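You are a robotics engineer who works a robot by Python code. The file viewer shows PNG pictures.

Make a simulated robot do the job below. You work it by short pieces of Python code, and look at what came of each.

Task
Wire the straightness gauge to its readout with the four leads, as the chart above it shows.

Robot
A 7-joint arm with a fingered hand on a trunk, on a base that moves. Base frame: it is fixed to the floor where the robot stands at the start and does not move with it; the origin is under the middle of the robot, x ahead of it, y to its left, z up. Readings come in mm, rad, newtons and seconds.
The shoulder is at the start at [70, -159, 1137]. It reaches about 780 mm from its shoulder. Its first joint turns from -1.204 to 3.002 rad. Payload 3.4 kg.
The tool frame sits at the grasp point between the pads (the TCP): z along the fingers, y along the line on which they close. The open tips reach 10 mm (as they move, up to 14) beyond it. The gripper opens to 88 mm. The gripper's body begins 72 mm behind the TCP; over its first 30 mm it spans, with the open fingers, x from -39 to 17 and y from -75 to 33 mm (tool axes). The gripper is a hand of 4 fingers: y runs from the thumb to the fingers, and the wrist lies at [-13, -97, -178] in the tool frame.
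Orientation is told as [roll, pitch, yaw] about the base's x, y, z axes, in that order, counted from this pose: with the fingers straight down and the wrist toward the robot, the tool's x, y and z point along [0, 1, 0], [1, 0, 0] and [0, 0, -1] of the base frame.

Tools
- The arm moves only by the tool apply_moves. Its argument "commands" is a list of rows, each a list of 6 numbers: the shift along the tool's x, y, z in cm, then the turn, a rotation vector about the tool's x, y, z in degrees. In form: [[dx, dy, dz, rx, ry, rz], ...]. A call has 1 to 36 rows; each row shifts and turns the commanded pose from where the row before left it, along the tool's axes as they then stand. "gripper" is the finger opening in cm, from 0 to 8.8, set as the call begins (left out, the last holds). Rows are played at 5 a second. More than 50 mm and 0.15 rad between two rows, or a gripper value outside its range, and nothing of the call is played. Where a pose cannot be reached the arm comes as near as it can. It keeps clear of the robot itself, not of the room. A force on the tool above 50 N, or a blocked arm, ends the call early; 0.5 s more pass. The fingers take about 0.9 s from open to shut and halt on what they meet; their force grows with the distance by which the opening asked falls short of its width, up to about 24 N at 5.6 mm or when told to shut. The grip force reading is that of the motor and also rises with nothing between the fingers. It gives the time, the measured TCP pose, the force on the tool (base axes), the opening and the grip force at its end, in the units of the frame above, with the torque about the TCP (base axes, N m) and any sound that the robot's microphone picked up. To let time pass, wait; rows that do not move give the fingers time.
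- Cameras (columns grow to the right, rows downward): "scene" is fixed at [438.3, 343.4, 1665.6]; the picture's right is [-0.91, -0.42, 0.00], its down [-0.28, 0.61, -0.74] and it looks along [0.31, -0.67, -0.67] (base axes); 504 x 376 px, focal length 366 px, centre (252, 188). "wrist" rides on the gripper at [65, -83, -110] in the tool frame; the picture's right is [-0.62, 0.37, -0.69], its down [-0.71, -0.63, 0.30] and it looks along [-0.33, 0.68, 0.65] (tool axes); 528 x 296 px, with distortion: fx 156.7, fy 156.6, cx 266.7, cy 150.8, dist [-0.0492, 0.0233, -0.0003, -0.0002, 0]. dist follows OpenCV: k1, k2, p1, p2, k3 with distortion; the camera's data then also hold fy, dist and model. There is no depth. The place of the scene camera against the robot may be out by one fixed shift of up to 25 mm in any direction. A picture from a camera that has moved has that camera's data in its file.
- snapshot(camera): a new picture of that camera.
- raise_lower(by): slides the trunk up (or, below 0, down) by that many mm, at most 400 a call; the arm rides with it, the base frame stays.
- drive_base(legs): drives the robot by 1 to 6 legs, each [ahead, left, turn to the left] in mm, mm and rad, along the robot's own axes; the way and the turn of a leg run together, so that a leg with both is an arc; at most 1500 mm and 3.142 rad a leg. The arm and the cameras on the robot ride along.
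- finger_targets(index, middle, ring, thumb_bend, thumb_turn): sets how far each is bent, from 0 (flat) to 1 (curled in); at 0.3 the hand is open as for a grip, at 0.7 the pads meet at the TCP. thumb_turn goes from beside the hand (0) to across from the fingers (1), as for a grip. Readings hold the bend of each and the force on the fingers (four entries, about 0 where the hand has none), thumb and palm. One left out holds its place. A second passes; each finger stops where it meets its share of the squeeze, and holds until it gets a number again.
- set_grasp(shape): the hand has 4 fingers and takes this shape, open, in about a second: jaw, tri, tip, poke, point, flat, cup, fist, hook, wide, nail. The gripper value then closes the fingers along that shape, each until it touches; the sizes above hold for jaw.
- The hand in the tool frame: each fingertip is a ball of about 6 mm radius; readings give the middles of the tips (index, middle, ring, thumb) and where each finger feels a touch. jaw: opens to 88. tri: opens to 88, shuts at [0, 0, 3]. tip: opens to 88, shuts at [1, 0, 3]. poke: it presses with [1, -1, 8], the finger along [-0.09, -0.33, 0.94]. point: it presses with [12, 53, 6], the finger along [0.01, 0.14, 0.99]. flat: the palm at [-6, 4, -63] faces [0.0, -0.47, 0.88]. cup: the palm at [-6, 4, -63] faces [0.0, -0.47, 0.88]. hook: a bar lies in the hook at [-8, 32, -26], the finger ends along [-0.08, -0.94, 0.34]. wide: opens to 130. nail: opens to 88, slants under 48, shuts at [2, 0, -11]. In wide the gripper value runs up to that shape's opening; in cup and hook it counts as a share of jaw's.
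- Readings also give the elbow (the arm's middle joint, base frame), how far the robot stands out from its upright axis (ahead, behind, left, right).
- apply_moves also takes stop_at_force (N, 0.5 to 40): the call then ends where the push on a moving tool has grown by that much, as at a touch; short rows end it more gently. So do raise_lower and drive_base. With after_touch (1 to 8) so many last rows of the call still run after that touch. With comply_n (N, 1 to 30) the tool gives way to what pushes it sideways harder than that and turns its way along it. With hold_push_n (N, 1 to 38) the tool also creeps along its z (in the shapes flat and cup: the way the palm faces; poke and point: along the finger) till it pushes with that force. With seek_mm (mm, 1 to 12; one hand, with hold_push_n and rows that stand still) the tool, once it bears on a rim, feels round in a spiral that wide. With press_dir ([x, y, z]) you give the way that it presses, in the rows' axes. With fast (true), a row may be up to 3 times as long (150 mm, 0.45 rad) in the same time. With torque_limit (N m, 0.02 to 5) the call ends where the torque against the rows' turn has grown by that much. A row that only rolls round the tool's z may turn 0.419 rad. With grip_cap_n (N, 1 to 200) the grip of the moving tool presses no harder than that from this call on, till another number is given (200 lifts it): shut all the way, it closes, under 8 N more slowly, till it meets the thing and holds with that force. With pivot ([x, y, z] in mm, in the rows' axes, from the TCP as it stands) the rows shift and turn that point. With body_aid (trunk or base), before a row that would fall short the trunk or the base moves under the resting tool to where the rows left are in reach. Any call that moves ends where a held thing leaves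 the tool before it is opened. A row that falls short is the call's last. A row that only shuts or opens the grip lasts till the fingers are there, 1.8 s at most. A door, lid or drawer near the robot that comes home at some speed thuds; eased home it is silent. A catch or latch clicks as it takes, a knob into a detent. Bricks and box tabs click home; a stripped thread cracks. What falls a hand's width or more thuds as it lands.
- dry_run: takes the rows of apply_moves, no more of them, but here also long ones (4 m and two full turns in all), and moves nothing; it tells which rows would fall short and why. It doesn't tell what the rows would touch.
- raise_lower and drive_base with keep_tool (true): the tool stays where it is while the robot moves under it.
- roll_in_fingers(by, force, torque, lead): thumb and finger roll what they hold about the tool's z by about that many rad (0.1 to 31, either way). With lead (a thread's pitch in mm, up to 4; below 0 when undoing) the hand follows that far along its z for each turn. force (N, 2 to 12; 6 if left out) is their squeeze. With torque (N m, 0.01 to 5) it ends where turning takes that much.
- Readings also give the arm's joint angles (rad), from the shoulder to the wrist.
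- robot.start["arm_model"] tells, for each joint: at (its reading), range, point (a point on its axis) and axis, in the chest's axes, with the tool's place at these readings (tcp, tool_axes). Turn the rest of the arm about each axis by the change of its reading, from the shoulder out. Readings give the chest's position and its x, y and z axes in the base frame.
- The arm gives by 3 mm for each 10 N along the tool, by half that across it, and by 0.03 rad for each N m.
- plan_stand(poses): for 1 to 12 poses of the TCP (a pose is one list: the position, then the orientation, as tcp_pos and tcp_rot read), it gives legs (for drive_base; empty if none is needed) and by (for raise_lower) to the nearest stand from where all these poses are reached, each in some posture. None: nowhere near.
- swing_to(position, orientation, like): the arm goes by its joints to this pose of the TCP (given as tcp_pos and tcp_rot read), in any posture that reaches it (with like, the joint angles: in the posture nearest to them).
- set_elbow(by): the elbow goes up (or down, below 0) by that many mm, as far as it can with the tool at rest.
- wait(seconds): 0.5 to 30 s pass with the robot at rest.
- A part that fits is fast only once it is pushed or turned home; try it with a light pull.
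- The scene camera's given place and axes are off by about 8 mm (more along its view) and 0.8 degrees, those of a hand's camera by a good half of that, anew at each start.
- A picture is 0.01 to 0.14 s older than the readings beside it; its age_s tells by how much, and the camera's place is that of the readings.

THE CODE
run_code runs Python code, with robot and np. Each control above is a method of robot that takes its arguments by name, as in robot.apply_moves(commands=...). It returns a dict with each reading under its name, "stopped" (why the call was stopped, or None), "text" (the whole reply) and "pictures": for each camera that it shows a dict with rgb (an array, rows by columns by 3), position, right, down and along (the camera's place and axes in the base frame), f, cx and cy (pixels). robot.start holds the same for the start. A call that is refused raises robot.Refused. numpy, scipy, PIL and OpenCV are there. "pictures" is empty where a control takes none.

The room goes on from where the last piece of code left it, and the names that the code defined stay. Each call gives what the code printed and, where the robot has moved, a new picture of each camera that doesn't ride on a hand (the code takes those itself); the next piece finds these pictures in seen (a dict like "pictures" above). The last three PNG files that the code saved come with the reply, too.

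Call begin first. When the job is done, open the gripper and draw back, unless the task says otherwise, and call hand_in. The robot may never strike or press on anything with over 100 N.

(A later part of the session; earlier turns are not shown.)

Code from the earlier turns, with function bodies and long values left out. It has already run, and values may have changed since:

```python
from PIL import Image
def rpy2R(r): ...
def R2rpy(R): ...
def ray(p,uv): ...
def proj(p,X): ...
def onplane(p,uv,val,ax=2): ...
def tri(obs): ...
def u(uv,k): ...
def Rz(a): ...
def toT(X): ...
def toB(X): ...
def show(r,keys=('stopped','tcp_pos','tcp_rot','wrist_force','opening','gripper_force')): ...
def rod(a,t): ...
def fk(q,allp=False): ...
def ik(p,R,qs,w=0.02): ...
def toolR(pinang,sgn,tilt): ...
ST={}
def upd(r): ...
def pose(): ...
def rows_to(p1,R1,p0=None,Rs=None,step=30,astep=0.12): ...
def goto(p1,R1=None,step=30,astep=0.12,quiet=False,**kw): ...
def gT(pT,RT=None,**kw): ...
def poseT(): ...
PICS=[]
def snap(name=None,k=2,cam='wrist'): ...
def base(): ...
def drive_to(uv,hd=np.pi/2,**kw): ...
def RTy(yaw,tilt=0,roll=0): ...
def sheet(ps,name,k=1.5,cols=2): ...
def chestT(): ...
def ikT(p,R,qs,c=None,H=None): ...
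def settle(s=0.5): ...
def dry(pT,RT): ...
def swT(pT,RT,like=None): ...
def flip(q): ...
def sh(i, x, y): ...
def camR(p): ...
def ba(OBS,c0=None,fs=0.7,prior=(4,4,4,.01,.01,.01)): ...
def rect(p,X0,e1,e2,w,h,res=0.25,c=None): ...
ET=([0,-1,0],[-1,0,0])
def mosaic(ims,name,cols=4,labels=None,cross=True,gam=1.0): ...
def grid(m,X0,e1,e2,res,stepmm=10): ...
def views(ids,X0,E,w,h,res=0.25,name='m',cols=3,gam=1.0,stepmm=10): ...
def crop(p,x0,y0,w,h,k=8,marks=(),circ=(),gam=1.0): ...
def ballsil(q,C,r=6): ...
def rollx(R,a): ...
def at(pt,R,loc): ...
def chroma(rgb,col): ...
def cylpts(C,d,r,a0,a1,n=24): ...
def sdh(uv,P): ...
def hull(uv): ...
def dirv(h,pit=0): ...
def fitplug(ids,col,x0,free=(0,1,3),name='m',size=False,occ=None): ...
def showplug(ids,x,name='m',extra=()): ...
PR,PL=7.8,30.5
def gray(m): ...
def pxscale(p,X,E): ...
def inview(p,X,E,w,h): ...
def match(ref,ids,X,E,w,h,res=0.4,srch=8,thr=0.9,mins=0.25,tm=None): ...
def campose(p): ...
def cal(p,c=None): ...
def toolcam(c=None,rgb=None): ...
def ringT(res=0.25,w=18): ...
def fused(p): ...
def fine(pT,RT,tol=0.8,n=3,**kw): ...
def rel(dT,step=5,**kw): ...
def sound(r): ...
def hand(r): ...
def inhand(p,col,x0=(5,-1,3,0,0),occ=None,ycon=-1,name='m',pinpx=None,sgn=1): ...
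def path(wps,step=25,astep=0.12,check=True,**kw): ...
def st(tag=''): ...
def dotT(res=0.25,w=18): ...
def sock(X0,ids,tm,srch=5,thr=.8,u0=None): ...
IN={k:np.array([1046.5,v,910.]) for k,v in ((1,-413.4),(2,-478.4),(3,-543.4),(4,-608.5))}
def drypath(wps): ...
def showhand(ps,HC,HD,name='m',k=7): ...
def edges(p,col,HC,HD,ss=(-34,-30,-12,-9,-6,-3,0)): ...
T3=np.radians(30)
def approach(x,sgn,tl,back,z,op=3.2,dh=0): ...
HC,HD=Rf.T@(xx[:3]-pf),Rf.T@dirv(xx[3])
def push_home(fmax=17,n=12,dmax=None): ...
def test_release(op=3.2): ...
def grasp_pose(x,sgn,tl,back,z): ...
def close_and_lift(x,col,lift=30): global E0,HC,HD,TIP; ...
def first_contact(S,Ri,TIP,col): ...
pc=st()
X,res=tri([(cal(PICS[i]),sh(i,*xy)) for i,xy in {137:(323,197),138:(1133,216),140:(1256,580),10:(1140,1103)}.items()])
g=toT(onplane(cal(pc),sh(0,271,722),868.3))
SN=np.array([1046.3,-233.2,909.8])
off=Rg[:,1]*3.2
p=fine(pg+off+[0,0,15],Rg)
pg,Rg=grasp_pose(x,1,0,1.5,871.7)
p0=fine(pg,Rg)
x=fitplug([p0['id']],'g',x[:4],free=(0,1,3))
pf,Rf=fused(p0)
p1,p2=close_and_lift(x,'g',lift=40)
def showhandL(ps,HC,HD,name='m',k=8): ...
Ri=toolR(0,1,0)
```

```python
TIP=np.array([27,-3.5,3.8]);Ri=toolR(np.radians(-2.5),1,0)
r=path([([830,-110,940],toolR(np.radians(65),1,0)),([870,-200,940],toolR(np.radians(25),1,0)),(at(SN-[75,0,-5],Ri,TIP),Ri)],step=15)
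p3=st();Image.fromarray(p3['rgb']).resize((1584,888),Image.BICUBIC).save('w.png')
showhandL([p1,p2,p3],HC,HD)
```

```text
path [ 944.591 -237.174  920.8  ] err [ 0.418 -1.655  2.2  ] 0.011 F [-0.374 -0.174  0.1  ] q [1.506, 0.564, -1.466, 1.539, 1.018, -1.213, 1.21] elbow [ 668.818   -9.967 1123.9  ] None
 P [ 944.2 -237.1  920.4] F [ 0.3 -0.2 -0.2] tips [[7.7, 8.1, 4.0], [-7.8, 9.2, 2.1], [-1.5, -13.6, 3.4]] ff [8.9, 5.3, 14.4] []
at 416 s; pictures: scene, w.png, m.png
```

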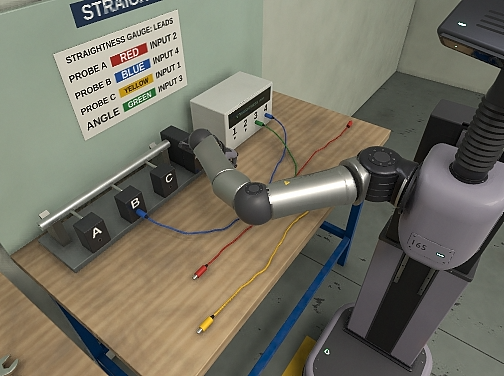

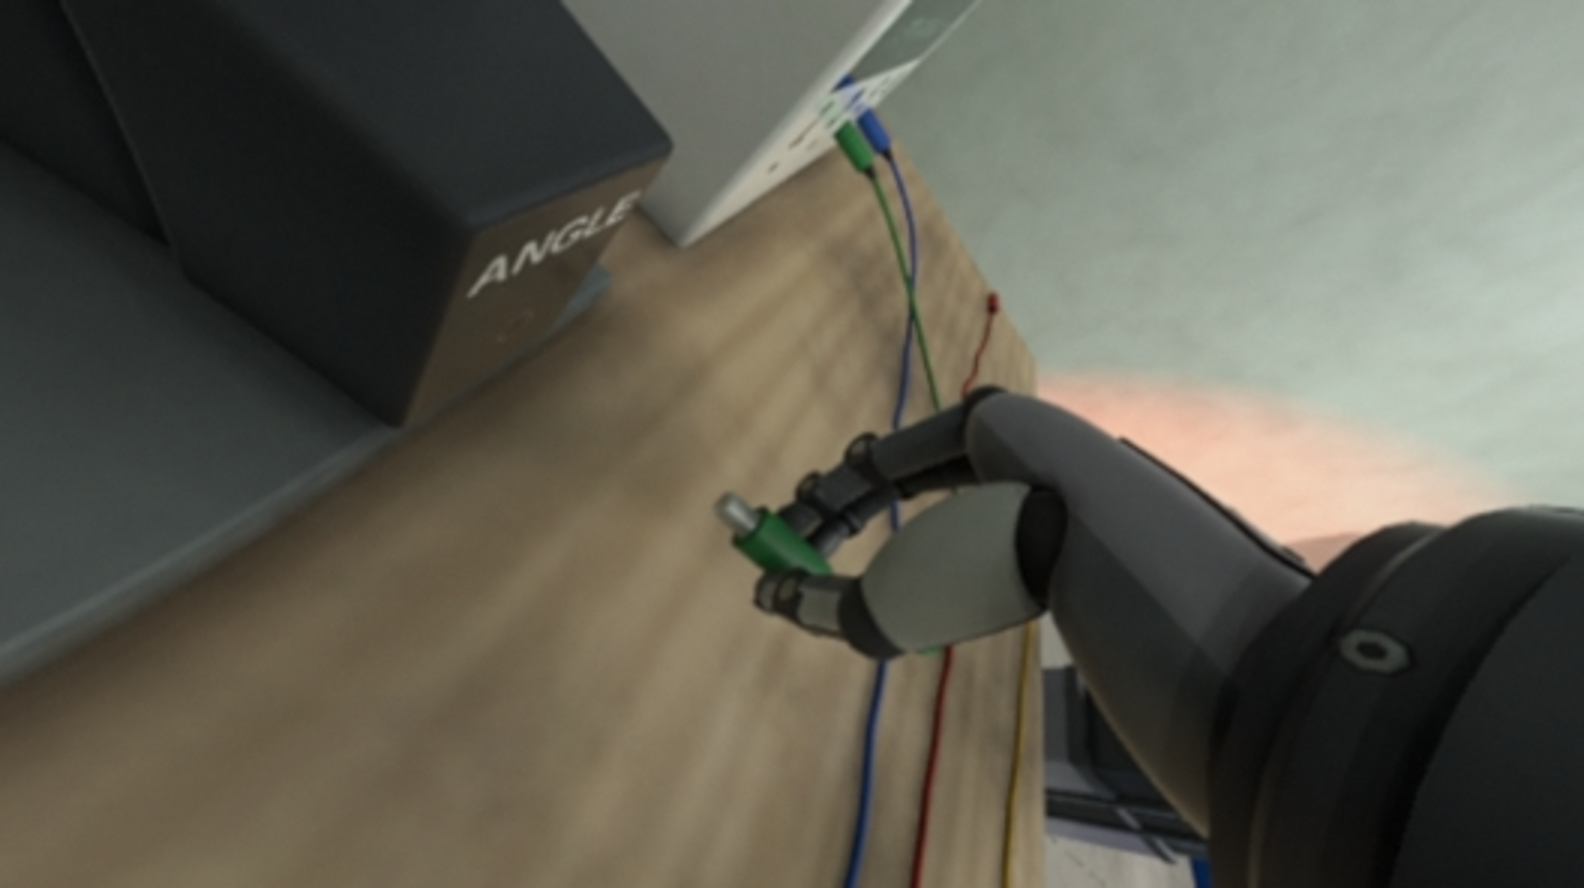

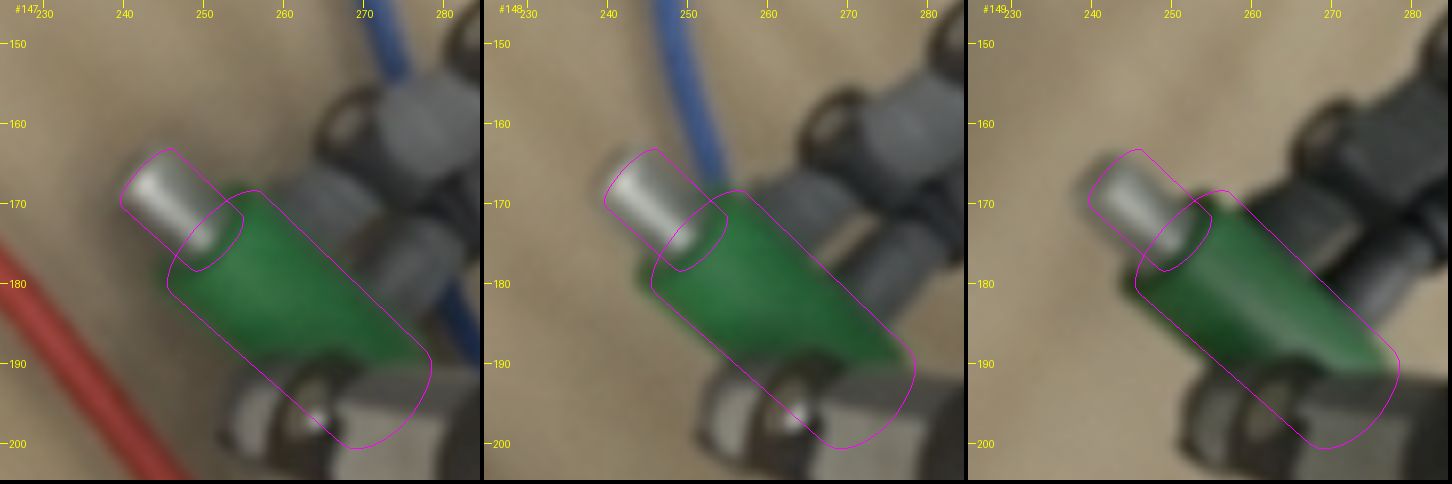

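```python
print(onplane(toolcam(),(241.5,167.7),-4.6,1))
TIP=np.array([27.2,-4.6,4.0]);Ri=toolR(np.radians(-3),1,0)
first_contact(SN,Ri,TIP,'g')
```

```text
[27.236 -4.6    4.727]
path [1001.09  -234.964  913.2  ] err [ 0.194  1.407 -0.6  ] 0.009 F [-0.801  0.457 -0.4  ] q [1.487, 0.773, -1.459, 1.182, 0.99, -1.311, 1.333] elbow [ 712.832  -51.91  1115.8  ] None
fine [1011.257 -236.029  913.241] err [-0.64   0.342 -0.559] 0.001 pic 152
[1.475, 0.815, -1.456, 1.103, 0.977, -1.328, 1.368] face at [1018.897 -236.37   913.8  ]
rel [1019.174 -234.744  913.7  ] F [ 0.234 -0.159 -0.3  ] stopped in row 10: the force on the tool changed by as much as was asked; the commanded pose now lies on the r []
 P [1018.8 -235.2  913.3] F [-0.5 -0.4  0.3] tips [[7.1, 8.4, 4.0], [-6.9, 10.1, 3.8], [0.0, -14.3, 2.7]] ff [9.2, 4.1, 13.1] []
rel [1019.054 -235.175  913.3  ] F [-2.833 -1.156  0.8  ] None []
 P [1019.3 -236.4  912.8] F [-3.  -1.1  0.1] tips [[8.0, 7.7, 4.2], [-6.9, 10.1, 3.8], [0.0, -14.3, 2.7]] ff [10.4, 4.3, 13.5] []
rel [1020.032 -235.496  911.8  ] F [-4.483 -1.575  0.   ] None []
 P [1019.6 -235.7  912.6] F [-4.6 -2.1  0.1] tips [[8.0, 7.7, 4.2], [-6.9, 10.1, 3.8], [0.0, -14.3, 2.7]] ff [10.7, 4.3, 12.9] []
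rel [1021.871 -236.059  912.8  ] F [-4.778 -1.632 -0.5  ] None []
 P [1022.5 -236.6  912.4] F [-4.8 -1.2  0. ] tips [[8.0, 7.7, 4.2], [-6.9, 10.1, 3.8], [0.0, -14.3, 2.7]] ff [10.2, 4.2, 13.3] []
depth [ 3.553 -0.291 -1.437]
at 429 s; pictures: scene, m.png
```

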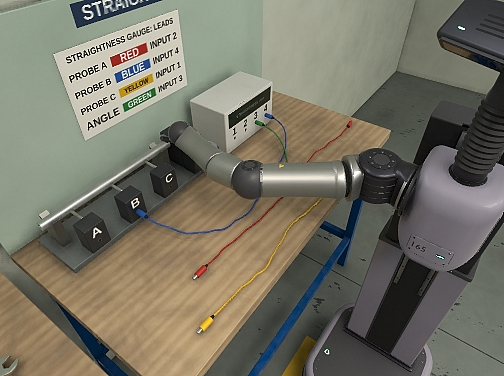

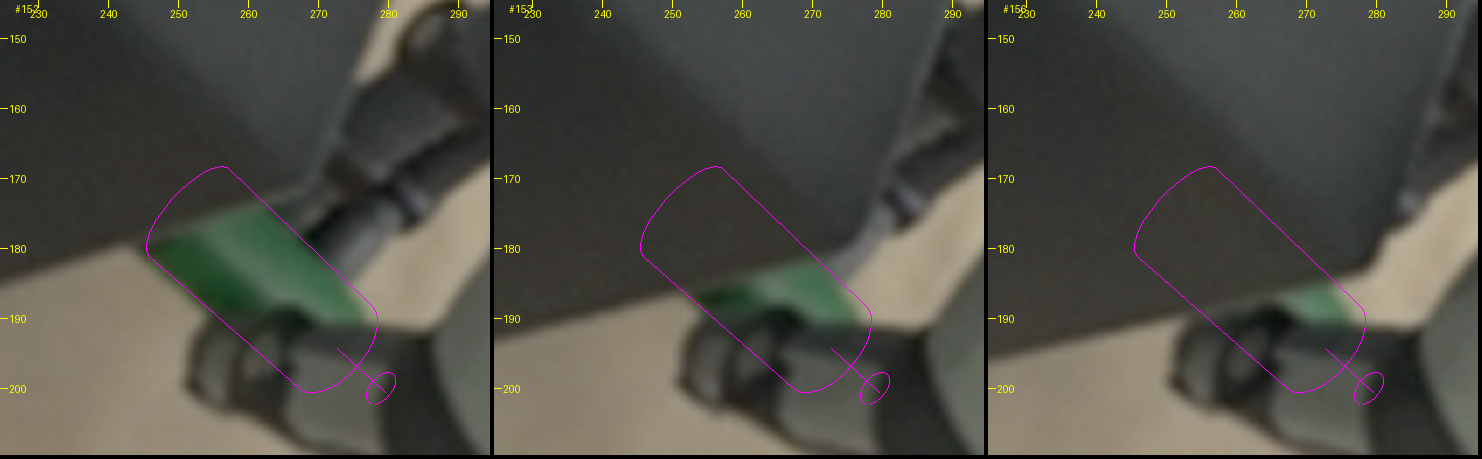

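```python
sn,ps=push_home()
if sn:
    test_release(3.4)
    r=path([([985,-265,965],toolR(np.radians(60),1,np.radians(10)))],step=15);p=st();Image.fromarray(p['rgb']).resize((1584,888),Image.BICUBIC).save('w.png')
    showplug([p['id']],[1031,-233.2,910,0,0,PR,PL])
```

```text
rel [1022.97  -235.949  913.3  ] F [-6.417 -0.521 -0.1  ] None []
 P [1022.2 -236.5  913.4] F [-6.8 -0.8 -0.6] tips [[8.0, 7.7, 4.2], [-6.9, 10.1, 3.8], [0.0, -14.3, 2.7]] ff [10.0, 4.3, 13.5] []
rel [1023.575 -236.444  914.1  ] F [-8.086 -0.842 -0.8  ] None []
 P [1023.4 -237.5  914.4] F [-8.3 -0.8 -0.6] tips [[8.0, 7.7, 4.2], [-6.9, 10.1, 3.8], [0.0, -14.3, 2.7]] ff [9.5, 4.9, 14.0] []
rel [1023.907 -236.584  913.6  ] F [-8.268 -1.488  0.3  ] None []
 P [1024.9 -236.4  913. ] F [-8.1 -0.5  0.3] tips [[5.1, 7.9, 5.1], [-6.5, 9.4, 2.6], [0.0, -14.2, 2.6]] ff [9.2, 4.1, 13.8] []
rel [1025.372 -234.672  913.9  ] F [-9.288  1.167  0.9  ] None []
 P [1025.9 -234.8  913.9] F [-9.7  0.9 -0.1] tips [[5.1, 7.9, 5.1], [-7.6, 9.0, 2.9], [-1.5, -14.0, 2.3]] ff [9.3, 4.2, 13.9] []
rel [1025.897 -235.284  913.6  ] F [-10.878   0.963   0.4  ] None []
 P [1027.8 -237.2  912.5] F [-11.    0.3   0.2] tips [[8.2, 8.0, 2.9], [-6.7, 9.7, 3.4], [-1.5, -14.0, 2.3]] ff [9.9, 5.3, 14.9] []
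rel [1027.873 -236.025  913.8  ] F [-9.473  0.011 -0.4  ] None []
 P [1027.4 -236.1  913.7] F [-8.5 -1.3 -0.6] tips [[8.2, 8.0, 2.9], [-6.9, 8.8, 2.6], [-1.5, -14.0, 2.3]] ff [10.0, 5.2, 14.5] ['heard: snap']
snap True touch [[8.2, 4.9, 3.8], [-6.9, 5.7, 3.0], None, [-1.2, -11.1, 2.9]] [10.0, 5.2, 0.0, 0.0, 14.5, 0.0]
rel [1029.825 -237.176  913.9  ] F [-8.744  0.457 -0.4  ] None []
seat P [1029.9 -237.6  913.5] F [-9.   0.1 -0.9] tips [[8.2, 8.0, 2.9], [-8.4, 10.2, 2.8], [-1.5, -14.0, 2.3]] ff [9.2, 4.4, 14.2] []
rel [1029.115 -237.72   913.3  ] F [-6.115  0.555  0.2  ] None []
 P [1028.5 -237.2  913. ] F [-6.1  0.5  0.6] tips [[8.2, 8.0, 2.9], [-8.4, 10.2, 2.8], [-0.1, -14.6, 3.6]] ff [10.0, 4.4, 14.7] []
rel [1027.669 -237.082  912.5  ] F [-3.781  0.597  0.7  ] None []
 P [1027.3 -237.3  911.7] F [-4.6  0.2  1.4] tips [[10.0, 7.4, 3.1], [-7.9, 9.0, 2.9], [1.1, -15.4, 2.1]] ff [11.2, 4.0, 15.3] []
rel [1027.552 -237.003  911.2  ] F [-3.777 -1.541  0.4  ] None []
 P [1026.9 -237.2  911.9] F [-2.8 -1.3  0.1] tips [[10.3, 8.6, 3.3], [-7.9, 9.0, 2.9], [1.7, -15.2, 2.8]] ff [11.1, 4.2, 14.0] []
rel [1028.696 -236.07   912.   ] F [ 1.843 -0.053  1.1  ] None []
 P [1027.2 -236.3  912.7] F [2.5 0.2 0.9] tips [[9.1, 8.0, 3.6], [-7.9, 9.0, 2.9], [1.0, -14.0, 3.7]] ff [10.6, 3.7, 14.5] []
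rel [1028.673 -236.482  912.4  ] F [-1.745  0.072 -0.5  ] None []
neutral P [1027.5 -237.   912.9] F [-1.6 -0.7  0.2] tips [[9.9, 8.3, 3.1], [-7.2, 10.0, 2.7], [0.0, -14.0, 2.5]] ff [10.2, 4.1, 13.7] []
open 31.8 gf 0.0 ff [0.0, 0.0, 0.0, 0.1, 0.0, 0.0] tips [[7.4, 23.3, 4.5], [-6.5, 22.7, 5.0], [-20.7, -6.4, -47.2], [0.1, -24.0, 3.6]] F [-0.786 -0.151  0.   ] None
[]
rel [1023.948 -236.27   918.5  ] F [ 0.449 -0.219  0.2  ] None []
rel [1012.297 -236.576  963.1  ] F [-0.453 -0.291  0.6  ] None []
held True
path [ 984.729 -264.79   965.4  ] err [-0.271  0.21   0.4  ] 0.007 F [-0.476 -0.703 -0.2  ] q [2.257, 0.632, -1.628, 1.89, 1.773, -0.586, -0.738] elbow [ 683.103  -72.596 1266.3  ] None
 P [ 984.  -264.8  965.3] F [-0.   0.3 -0. ] tips [[7.4, 23.3, 4.5], [-6.5, 22.7, 5.0], [0.1, -24.0, 3.6]] ff [0.1, 0.0, 0.0] []
at 455 s; pictures: scene, w.png, m.png
```

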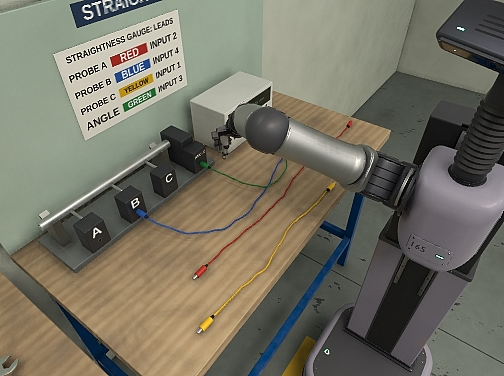

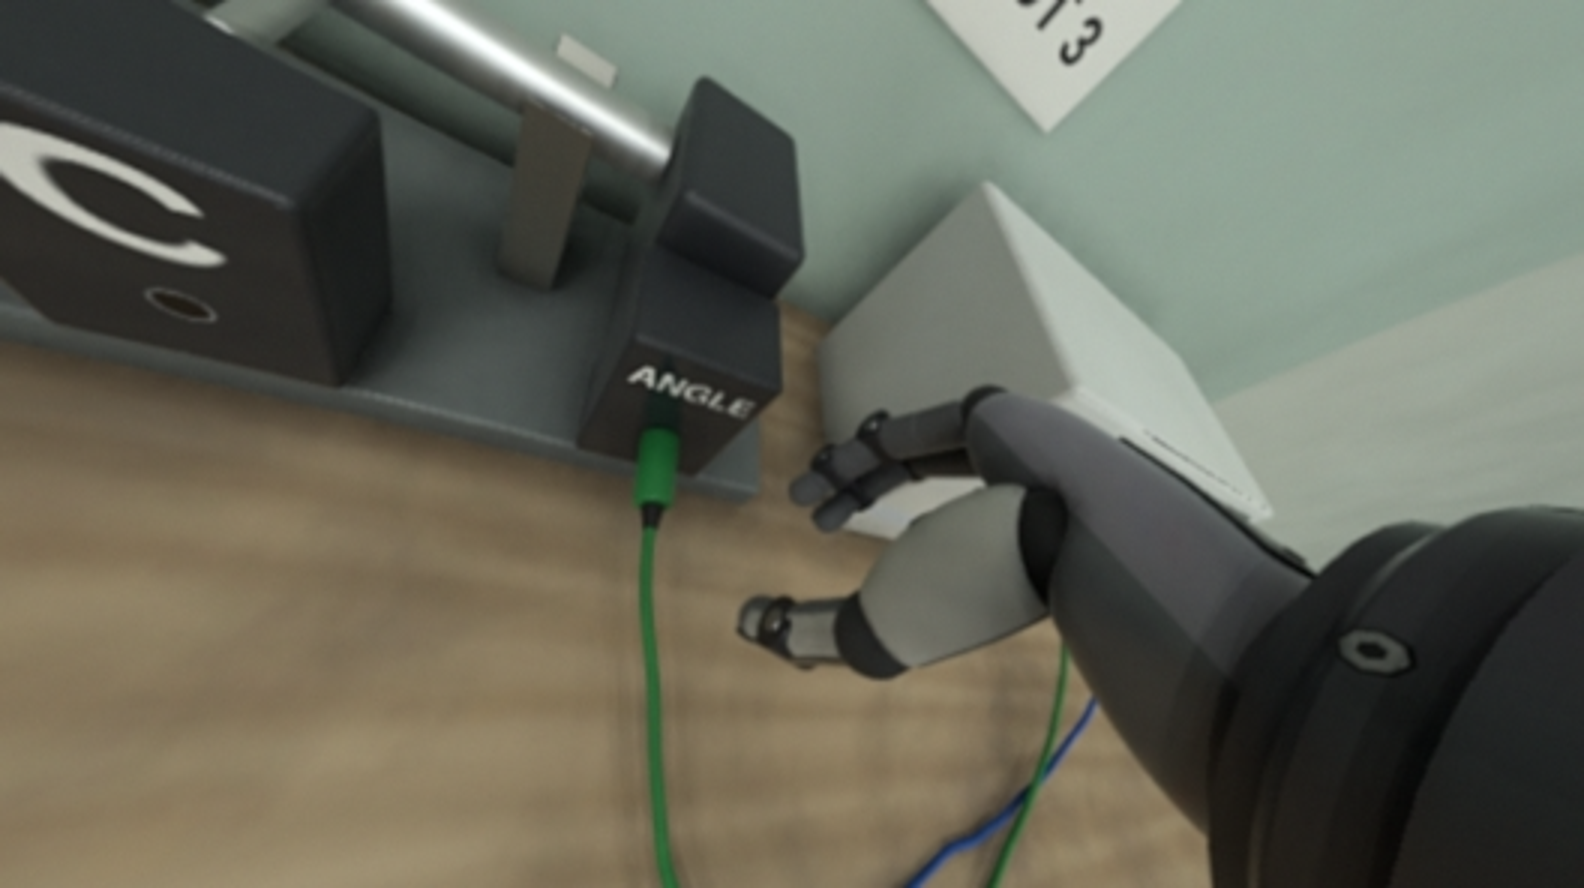

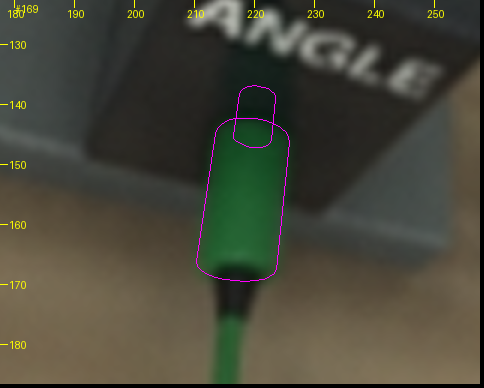

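```python
r=path([([900,-330,1010],toolR(np.radians(90),1,0))])
upd(robot.set_grasp(shape='tip'))
drive_to([290,-570])
r=path([([830,-720,1000],toolR(np.radians(-90),-1,0)),([800,-810,940],toolR(np.radians(-90),-1,0))],gripper=3.0);pa=st()
r=path([([790,-840,915],toolR(np.radians(-85),-1,T3))]);pb=st()
sheet([pa,pb],'w',k=2,cols=1)
```

```text
path [ 898.445 -329.755 1011.7  ] err [-1.555  0.245  1.7  ] 0.007 F [-0.098 -0.019  0.3  ] q [2.356, 0.639, -1.983, 2.121, 1.792, -1.058, -1.552] elbow [ 684.512  -94.219 1290.7  ] None
base (array([ 292.958, -571.252]), 1.5799999999999998) tcp [ 856.498 -591.894 1011.7  ] stop None
path [ 802.165 -810.286  940.2  ] err [ 2.165 -0.286  0.2  ] 0.004 F [0.317 0.468 0.1  ] q [2.461, 1.597, -2.431, 1.752, 2.232, -1.665, -1.745] elbow [ 730.294 -528.182 1129.6  ] None
 P [ 802.5 -809.5  939.9] F [ 0.2  0.1 -0. ] tips [[-0.3, 21.1, 2.9], [-6.8, -2.9, -38.1], [1.1, -20.5, 3.0]] ff [0.1, 0.1, 0.1] []
path [ 787.613 -839.459  914.1  ] err [-2.387  0.541 -0.9  ] 0.005 F [ 0.449 -0.219  0.8  ] q [2.374, 1.405, -2.108, 1.981, 2.412, -1.21, -2.388] elbow [ 734.69  -490.677 1156.6  ] None
 P [ 787.6 -840.2  913.9] F [-0.1 -0.6 -0. ] tips [[-0.3, 21.1, 2.9], [-6.8, -2.9, -38.1], [1.1, -20.5, 3.0]] ff [0.1, 0.1, 0.0] []
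at 467 s; pictures: scene, w.png
```

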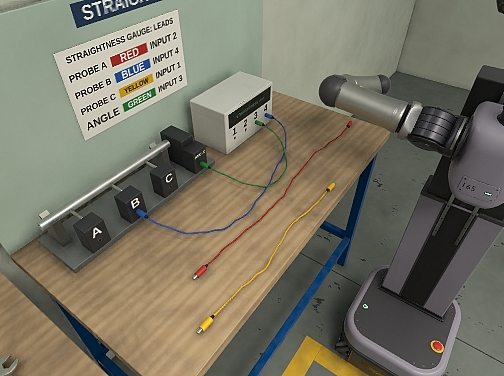

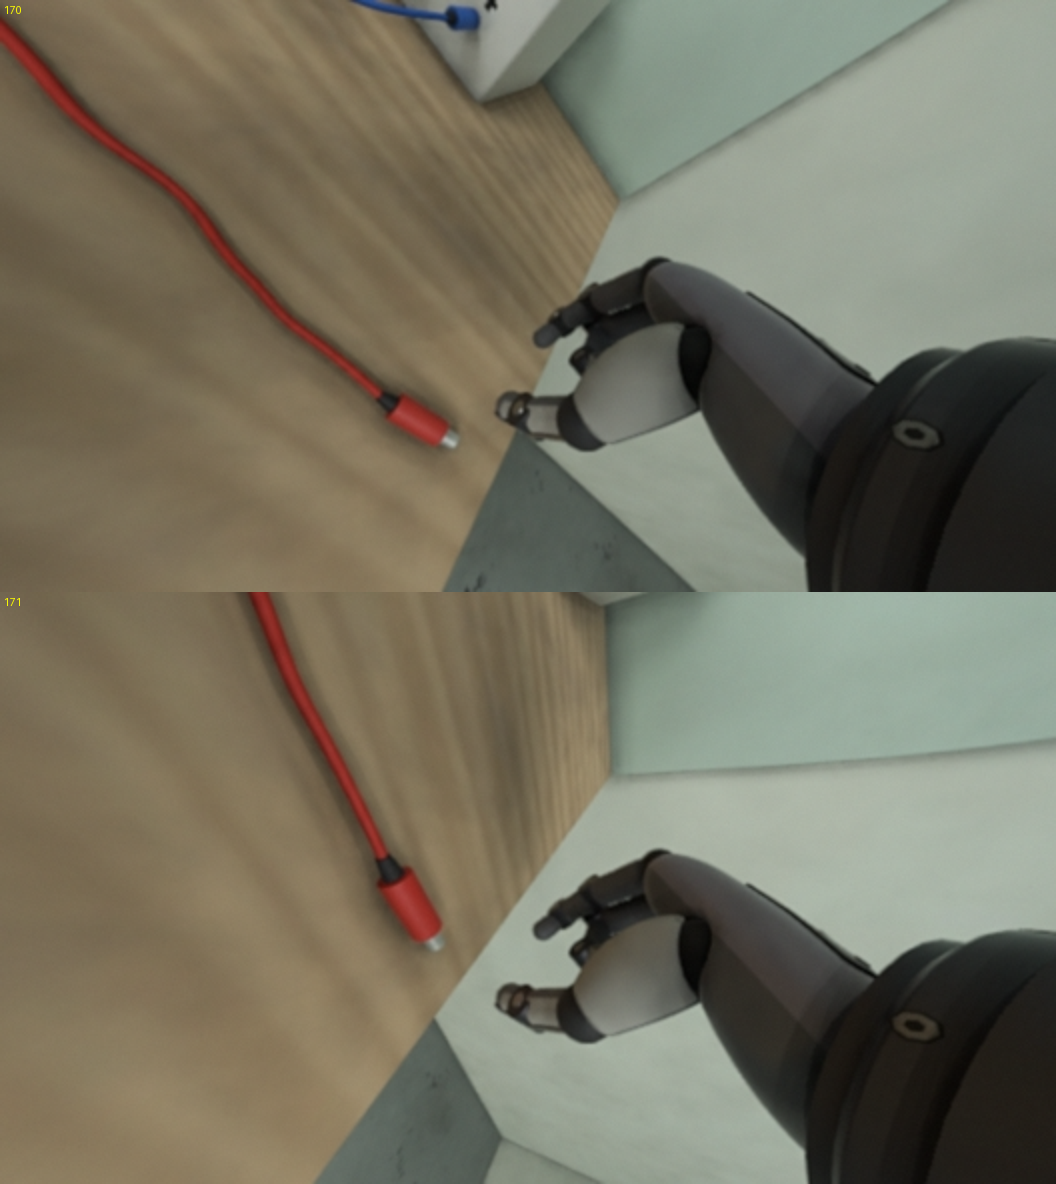

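```python
g=toT(onplane(cal(pa),u((418,422),2),868.3))
x=fitplug([pa['id'],pb['id']],'r',[*g,np.radians(-80)],free=(0,1,3),name='m1')
pg,Rg=grasp_pose(x,-1,T3,3.0,871.1);Ri=toolR(np.radians(1),-1,T3)
IN[2]=np.array([1046.3,-478.3,910.3])
WP=[(pg+[0,0,60],Rg),([850,-660,960],toolR(np.radians(-60),-1,T3)),([915,-520,955],toolR(np.radians(-25),-1,T3)),([960,-478,925],Ri)]
drypath([(pg,Rg)]+WP+[([1030,-477,913],Ri)])
q=ST['joint angles']
for pp,R in [(pg,Rg)]+WP+[([1030,-477,913],Ri)]:
    q,e=ikT(pp,R,q);print(q,round(e,1))
```

```text
plug [ 772.544 -803.282  868.3     -1.449    0.       7.8     30.5  ] heading deg -83.0 rms 0.087
13 every row is in reach
[ 1.92   1.36  -1.525  2.108  2.576 -1.234 -2.531] 0.0
[ 1.765  1.297 -1.593  2.163  2.442 -1.348 -2.355] 0.0
[ 1.789  0.913 -1.644  2.206  2.343 -1.394 -2.39 ] 0.0
[ 1.816  0.77  -1.582  1.991  2.27  -1.527 -2.596] 0.0
[ 1.788  0.957 -1.485  1.595  2.185 -1.649 -2.792] 0.0
[ 1.843  1.166 -1.45   1.155  2.119 -1.46  -2.636] 0.0
at 467 s; pictures: scene, m1.png
```

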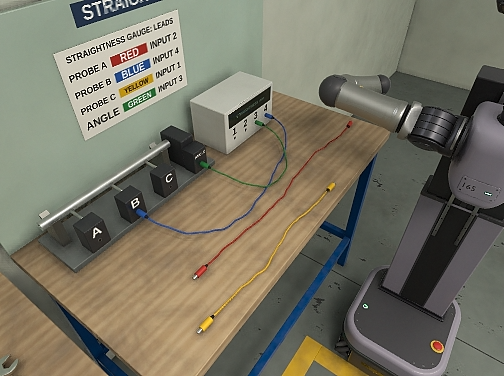

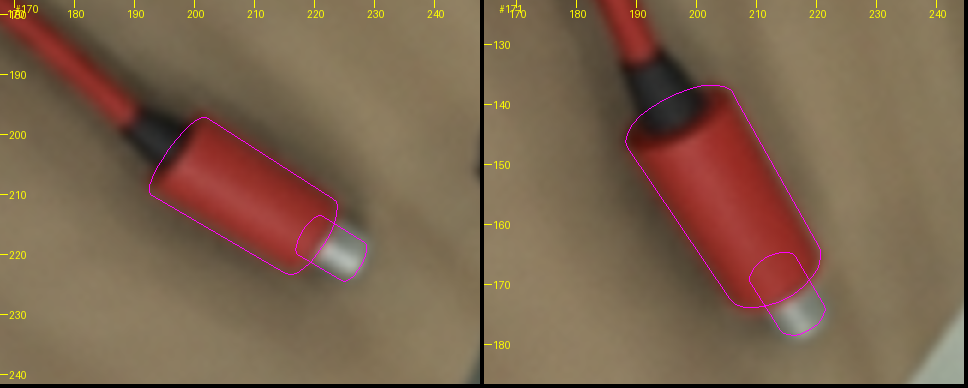

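```python
def grasp_pose(x,sgn,tl,back,z):
    Rg=toolR(x[3],sgn,tl);pg=at(x[:3]-back*dirv(x[3]),Rg,[0,-2.0,3.4]);pg[2]=z;return pg,Rg
pg,Rg=grasp_pose(x,-1,T3,3.0,871.1)
r=path([(pg+[0,0,25],Rg)],step=15)
gT(pg+[0,0,2],Rg,step=4,stop_at_force=3);p0=fine(pg,Rg)
x0=fitplug([p0['id']],'r',x[:4],free=(0,1,3),name=None);pf,Rf=fused(p0);c0=Rf.T@(x0[:3]-pf);print(c0,Rf.T@dirv(x0[3]))
assert abs(c0[1]+2)<3 and -5<c0[0]<-0.5
p1,p2=close_and_lift(x,'r');showhand([p0,p1,p2],HC,HD)
```

```text
path [ 775.538 -798.91   896.9  ] err [ 1.58  -0.536  0.8  ] 0.003 F [-0.529  0.102 -0.4  ] q [2.354, 1.312, -1.95, 2.124, 2.496, -1.192, -2.567] elbow [ 728.443 -470.901 1181.   ] None
goto: T [ 773.985 -796.663  873.   ] err [ 0.027  1.712 -0.1  ] rot 0.007 F [-0.336 -0.37  -0.2  ] stop None
fine [ 774.168 -799.562  869.997] err [ 0.21  -1.188 -1.103] 0.004 pic 174
plug [ 772.688 -800.437  868.3     -1.39     0.       7.8     30.5  ] heading deg -79.6 rms 0.113
[ 0.259 -1.571  1.817] [-0.864  0.058  0.501]
Traceback (most recent call last):
  File "code75", line 8, in <module>
    assert abs(c0[1]+2)<3 and -5<c0[0]<-0.5
           ^^^^^^^^^^^^^^^^^^^^^^^^^^^^^^^^
AssertionError
at 473 s; pictures: scene
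```

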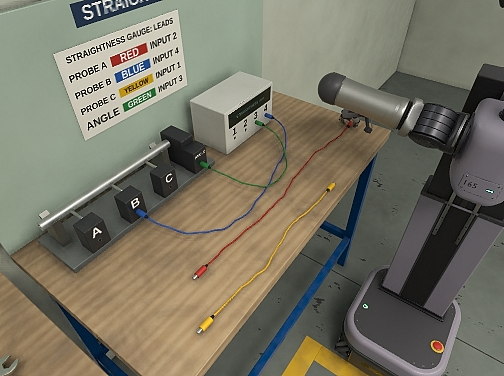

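```python
print(ST['mean force'],ST['finger forces'])
showplug([p0['id']],x0,'m1');showplug([p0['id']],x,'m2')
```

```text
[0.08, -0.04, 0.12] [0.0, 0.0, 0.0, 0.1, 0.0, 0.0]
at 473 s; pictures: m1.png, m2.png
```

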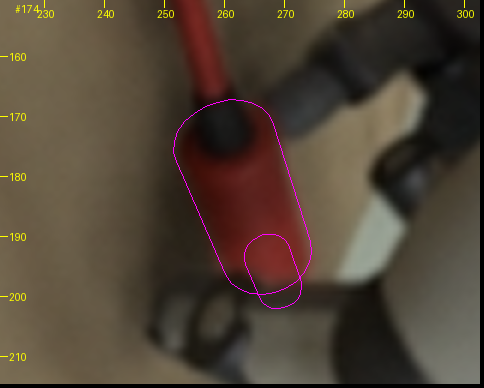

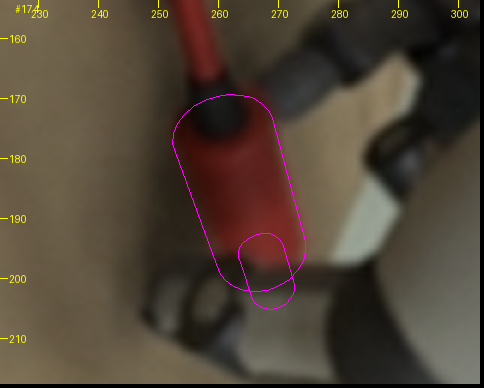

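```python
rel(-1.5*dirv(x[3])+[0,0,0.7],step=1);p0=st()
p1,p2=close_and_lift(x,'r');showhand([p0,p1,p2],HC,HD)
```

```text
rel [ 774.129 -798.468  871.8  ] F [ 0.899 -0.438  0.7  ] None []
 P [ 773.9 -798.4  872.6] F [ 0.1 -0.1  0.1] tips [[-0.3, 21.1, 2.9], [-6.8, -2.9, -38.1], [1.1, -20.5, 3.0]] ff [0.0, 0.0, 0.0] []
open 11.4 gf 14.1 ff [12.8, 0.0, 0.0, 0.0, 12.9, 0.0] tips [[0.4, 10.5, 3.2], [-7.0, -3.8, -47.4], [-21.3, -6.0, -53.1], [0.1, -12.8, 1.5]] F [0.589 0.113 0.   ] None
[[0.1, 7.9, 2.7], None, None, [-0.3, -6.8, 2.3]]
 P [ 774.  -798.4  872.5] F [-0.1  0.1 -0.1] tips [[0.4, 10.5, 3.2], [-6.5, -2.3, -49.7], [0.1, -12.8, 1.5]] ff [12.9, 0.0, 13.0] []
plug [ 775.545 -804.677  868.3     -1.454    0.       7.8     30.5  ] heading deg -83.3 rms 0.082
fit [-3.424  0.84   6.847] [-0.865 -0.004  0.502] [-26.339   0.737  20.156] prior centre [-1.912 -1.973  5.975]
rel [ 773.237 -799.658  902.1  ] F [-0.121 -0.431 -0.3  ] None []
 P [ 773.4 -798.4  902.1] F [ 0.4  0.3 -0.3] tips [[0.4, 10.5, 3.2], [-6.5, -2.3, -49.7], [0.1, -12.8, 1.5]] ff [12.9, 0.0, 12.9] []
[[-2.6  -2.5  -8.2  -7.85 -7.7  -7.35 -5.75]
 [ 2.95  2.95  8.1   7.6   7.4   7.25  7.6 ]] 
 [[-0.5  -0.25  0.3   0.3   0.4   0.35  0.15]
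 [-1.25 -1.1   0.05 -0.05 -0.15 -0.25 -0.5 ]]
at 479 s; pictures: scene, m.png
```

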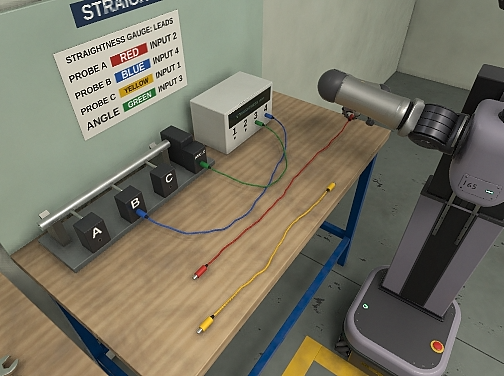

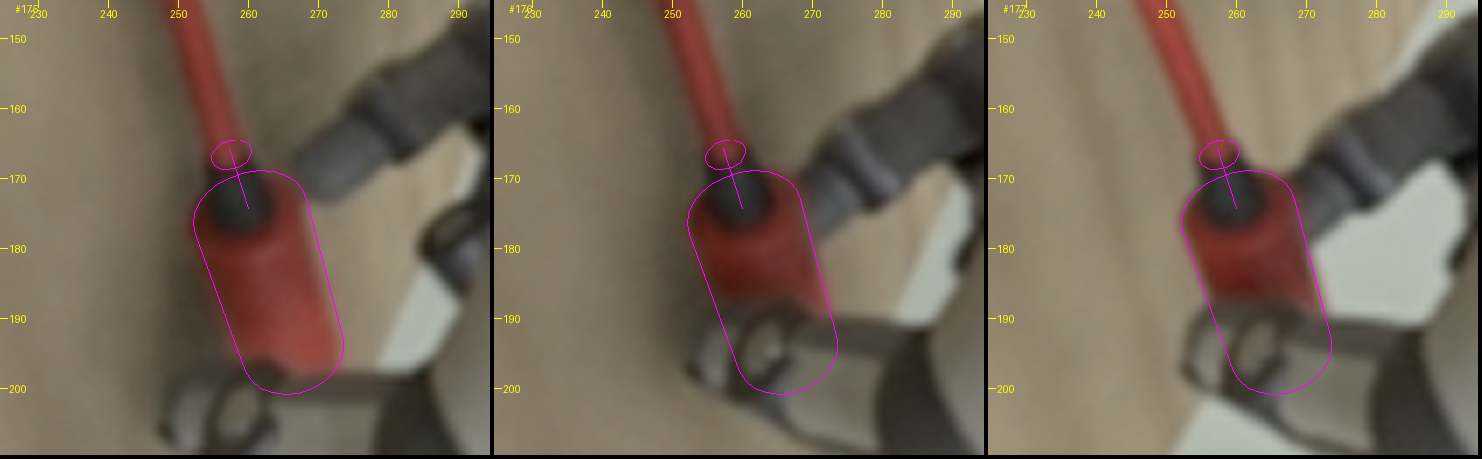

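```python
def slide_to_y(HC,y):
    c=toolcam()['position'];return c+(HC-c)*(y-c[1])/(HC[1]-c[1])
HC=slide_to_y(HC,-1.3);TIP=HC+26.5*HD;print(HC,TIP);E0=edges(p1,'r',HC,HD)[0]
Ri=toolR(np.radians(0.3),-1,T3)
r=path(WP[:3]+[(at(IN[2]-[60,0,-8],Ri,TIP),Ri)],step=15)
p3=st();Image.fromarray(p3['rgb']).resize((1584,888),Image.BICUBIC).save('w.png')
sock(IN[2],[p3['id']],dotT());print((edges(p3,'r',HC,HD)[0]-E0).T);showhand([p1,p2,p3],HC,HD)
```

```text
[-1.633 -1.3    3.967] [-24.548  -1.403  17.276]
path [ 955.494 -476.013  919.7  ] err [-0.902  1.041 -1.288] 0.008 F [ 1.254 -0.166  0.3  ] q [2.285, 0.951, -1.597, 1.63, 1.92, -1.379, -2.946] elbow [ 697.773 -393.501 1226.1  ] None
 P [ 955.2 -474.9  919.5] F [ 0.1 -0.6 -0.4] tips [[0.4, 10.5, 3.2], [-6.5, -2.3, -49.7], [0.1, -12.8, 1.5]] ff [13.4, 0.0, 13.6] []
    178 [1046.3   -478.919  910.56 ] scale 0.72
[[-0.85 -0.1   0.5   0.55  0.7   0.8   3.25]
 [-2.15 -1.55  0.95  1.05  0.6   0.1  -0.3 ]]
at 487 s; pictures: scene, w.png, m.png
```

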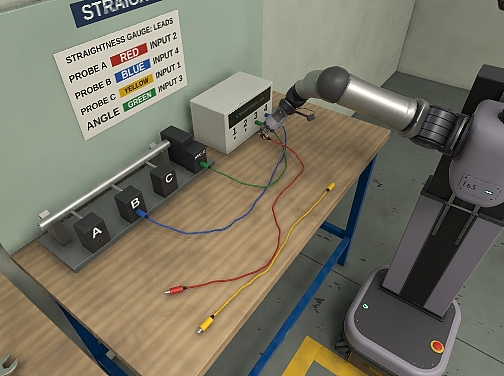

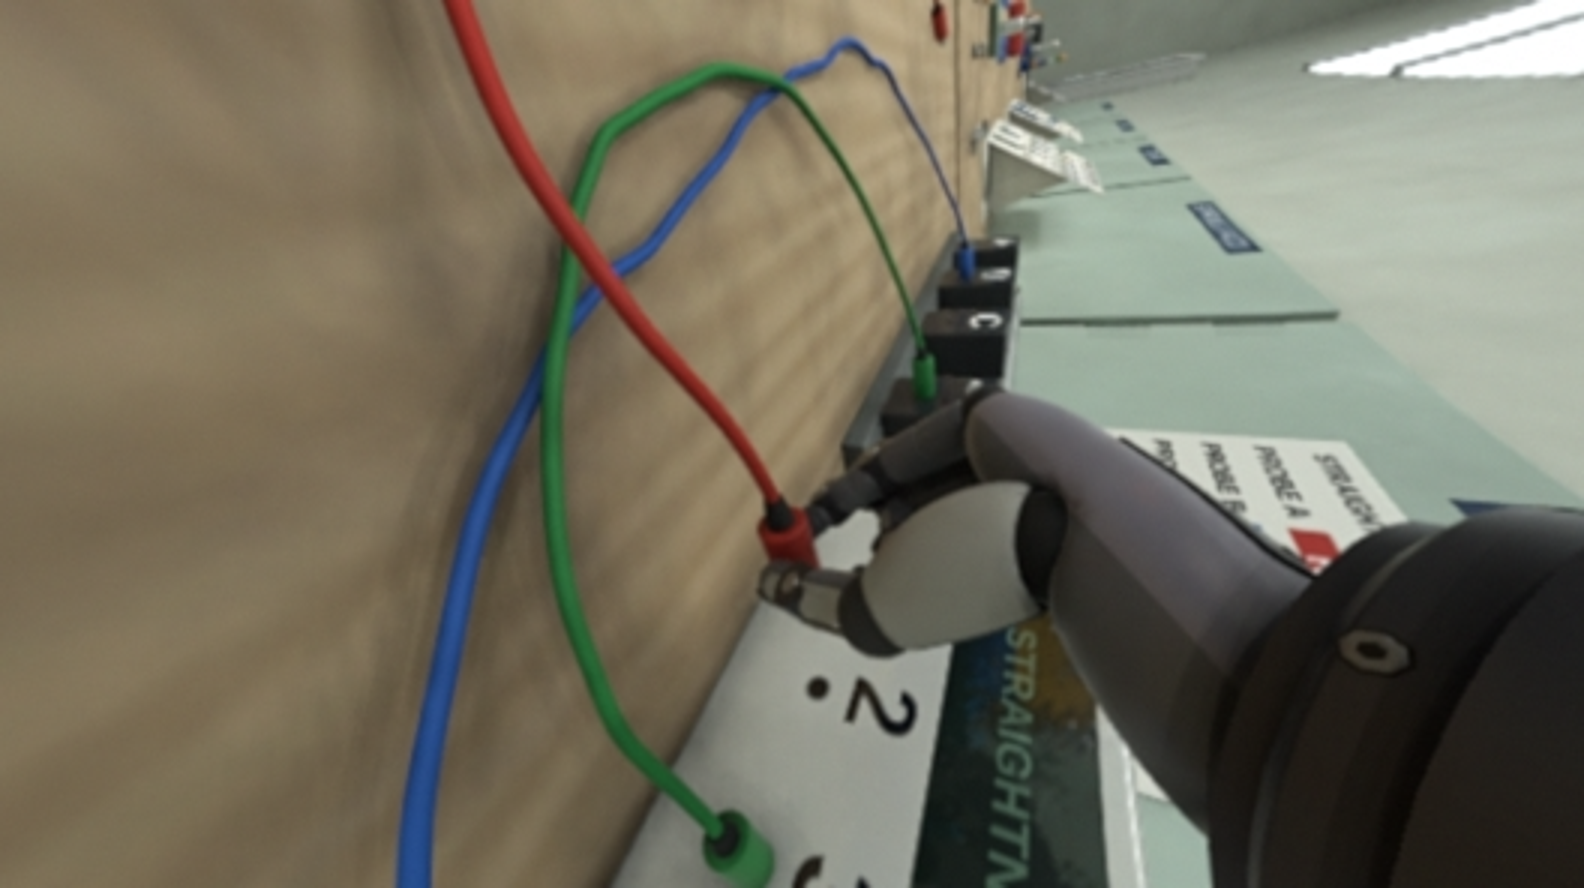

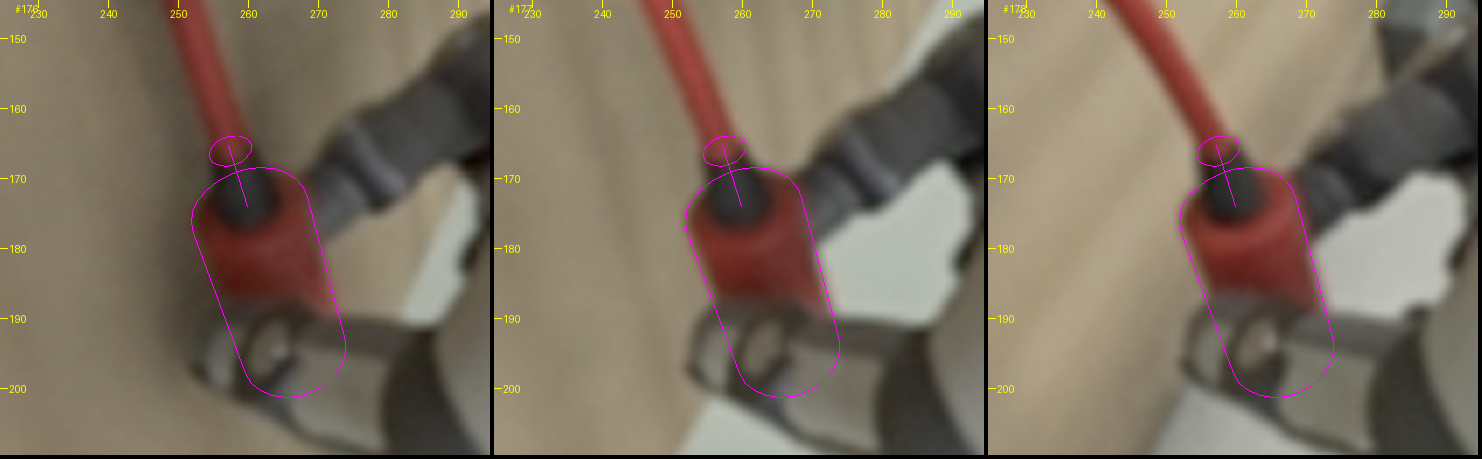

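```python
IN[2]=np.array([1046.3,-478.5,910.3])
first_contact(IN[2],Ri,TIP,'r')
```

```text
path [1000.157 -477.912  913.4  ] err [ 1.761 -0.659  0.412] 0.005 F [ 0.638 -1.201 -0.2  ] q [2.285, 1.073, -1.587, 1.388, 1.904, -1.33, -2.834] elbow [ 710.241 -415.441 1209.1  ] None
fine [1010.104 -477.009  913.061] err [0.709 0.245 0.073] 0.003 pic 181
[2.283, 1.11, -1.59, 1.309, 1.897, -1.321, -2.791] face at [1016.396 -477.253  912.988]
rel [1019.902 -478.391  912.9  ] F [0.178 0.136 0.   ] stopped in row 11: the force on the tool changed by as much as was asked; the commanded pose now lies on the r []
 P [1019.4 -478.1  913.3] F [-0.3  0.3 -0.6] tips [[0.4, 10.5, 3.2], [-6.5, -2.3, -49.7], [0.2, -12.6, 2.2]] ff [13.1, 0.1, 12.7] []
rel [1019.457 -477.662  912.9  ] F [-4.079  0.03  -0.3  ] None []
 P [1019.7 -476.9  913.6] F [-3.6  0.4 -0.5] tips [[0.4, 10.5, 3.2], [-6.5, -2.3, -49.7], [0.4, -11.7, 2.4]] ff [13.2, 0.0, 13.0] []
rel [1021.553 -477.972  912.8  ] F [-3.429  0.359 -0.4  ] None []
 P [1021.5 -477.2  912.6] F [-3.  -0.3 -0.4] tips [[0.4, 10.5, 3.2], [-6.5, -2.3, -49.7], [0.3, -11.7, 1.8]] ff [13.5, 0.0, 13.8] []
rel [1022.474 -477.999  912.3  ] F [-3.55  -0.072 -0.1  ] None []
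 P [1021.6 -477.1  913.3] F [-4.7 -0.2 -0.7] tips [[0.4, 10.5, 3.2], [-6.5, -2.3, -49.7], [0.8, -11.8, 2.7]] ff [13.6, 0.2, 14.0] []
depth [5.227 0.147 0.328]
at 501 s; pictures: scene, m.png
```

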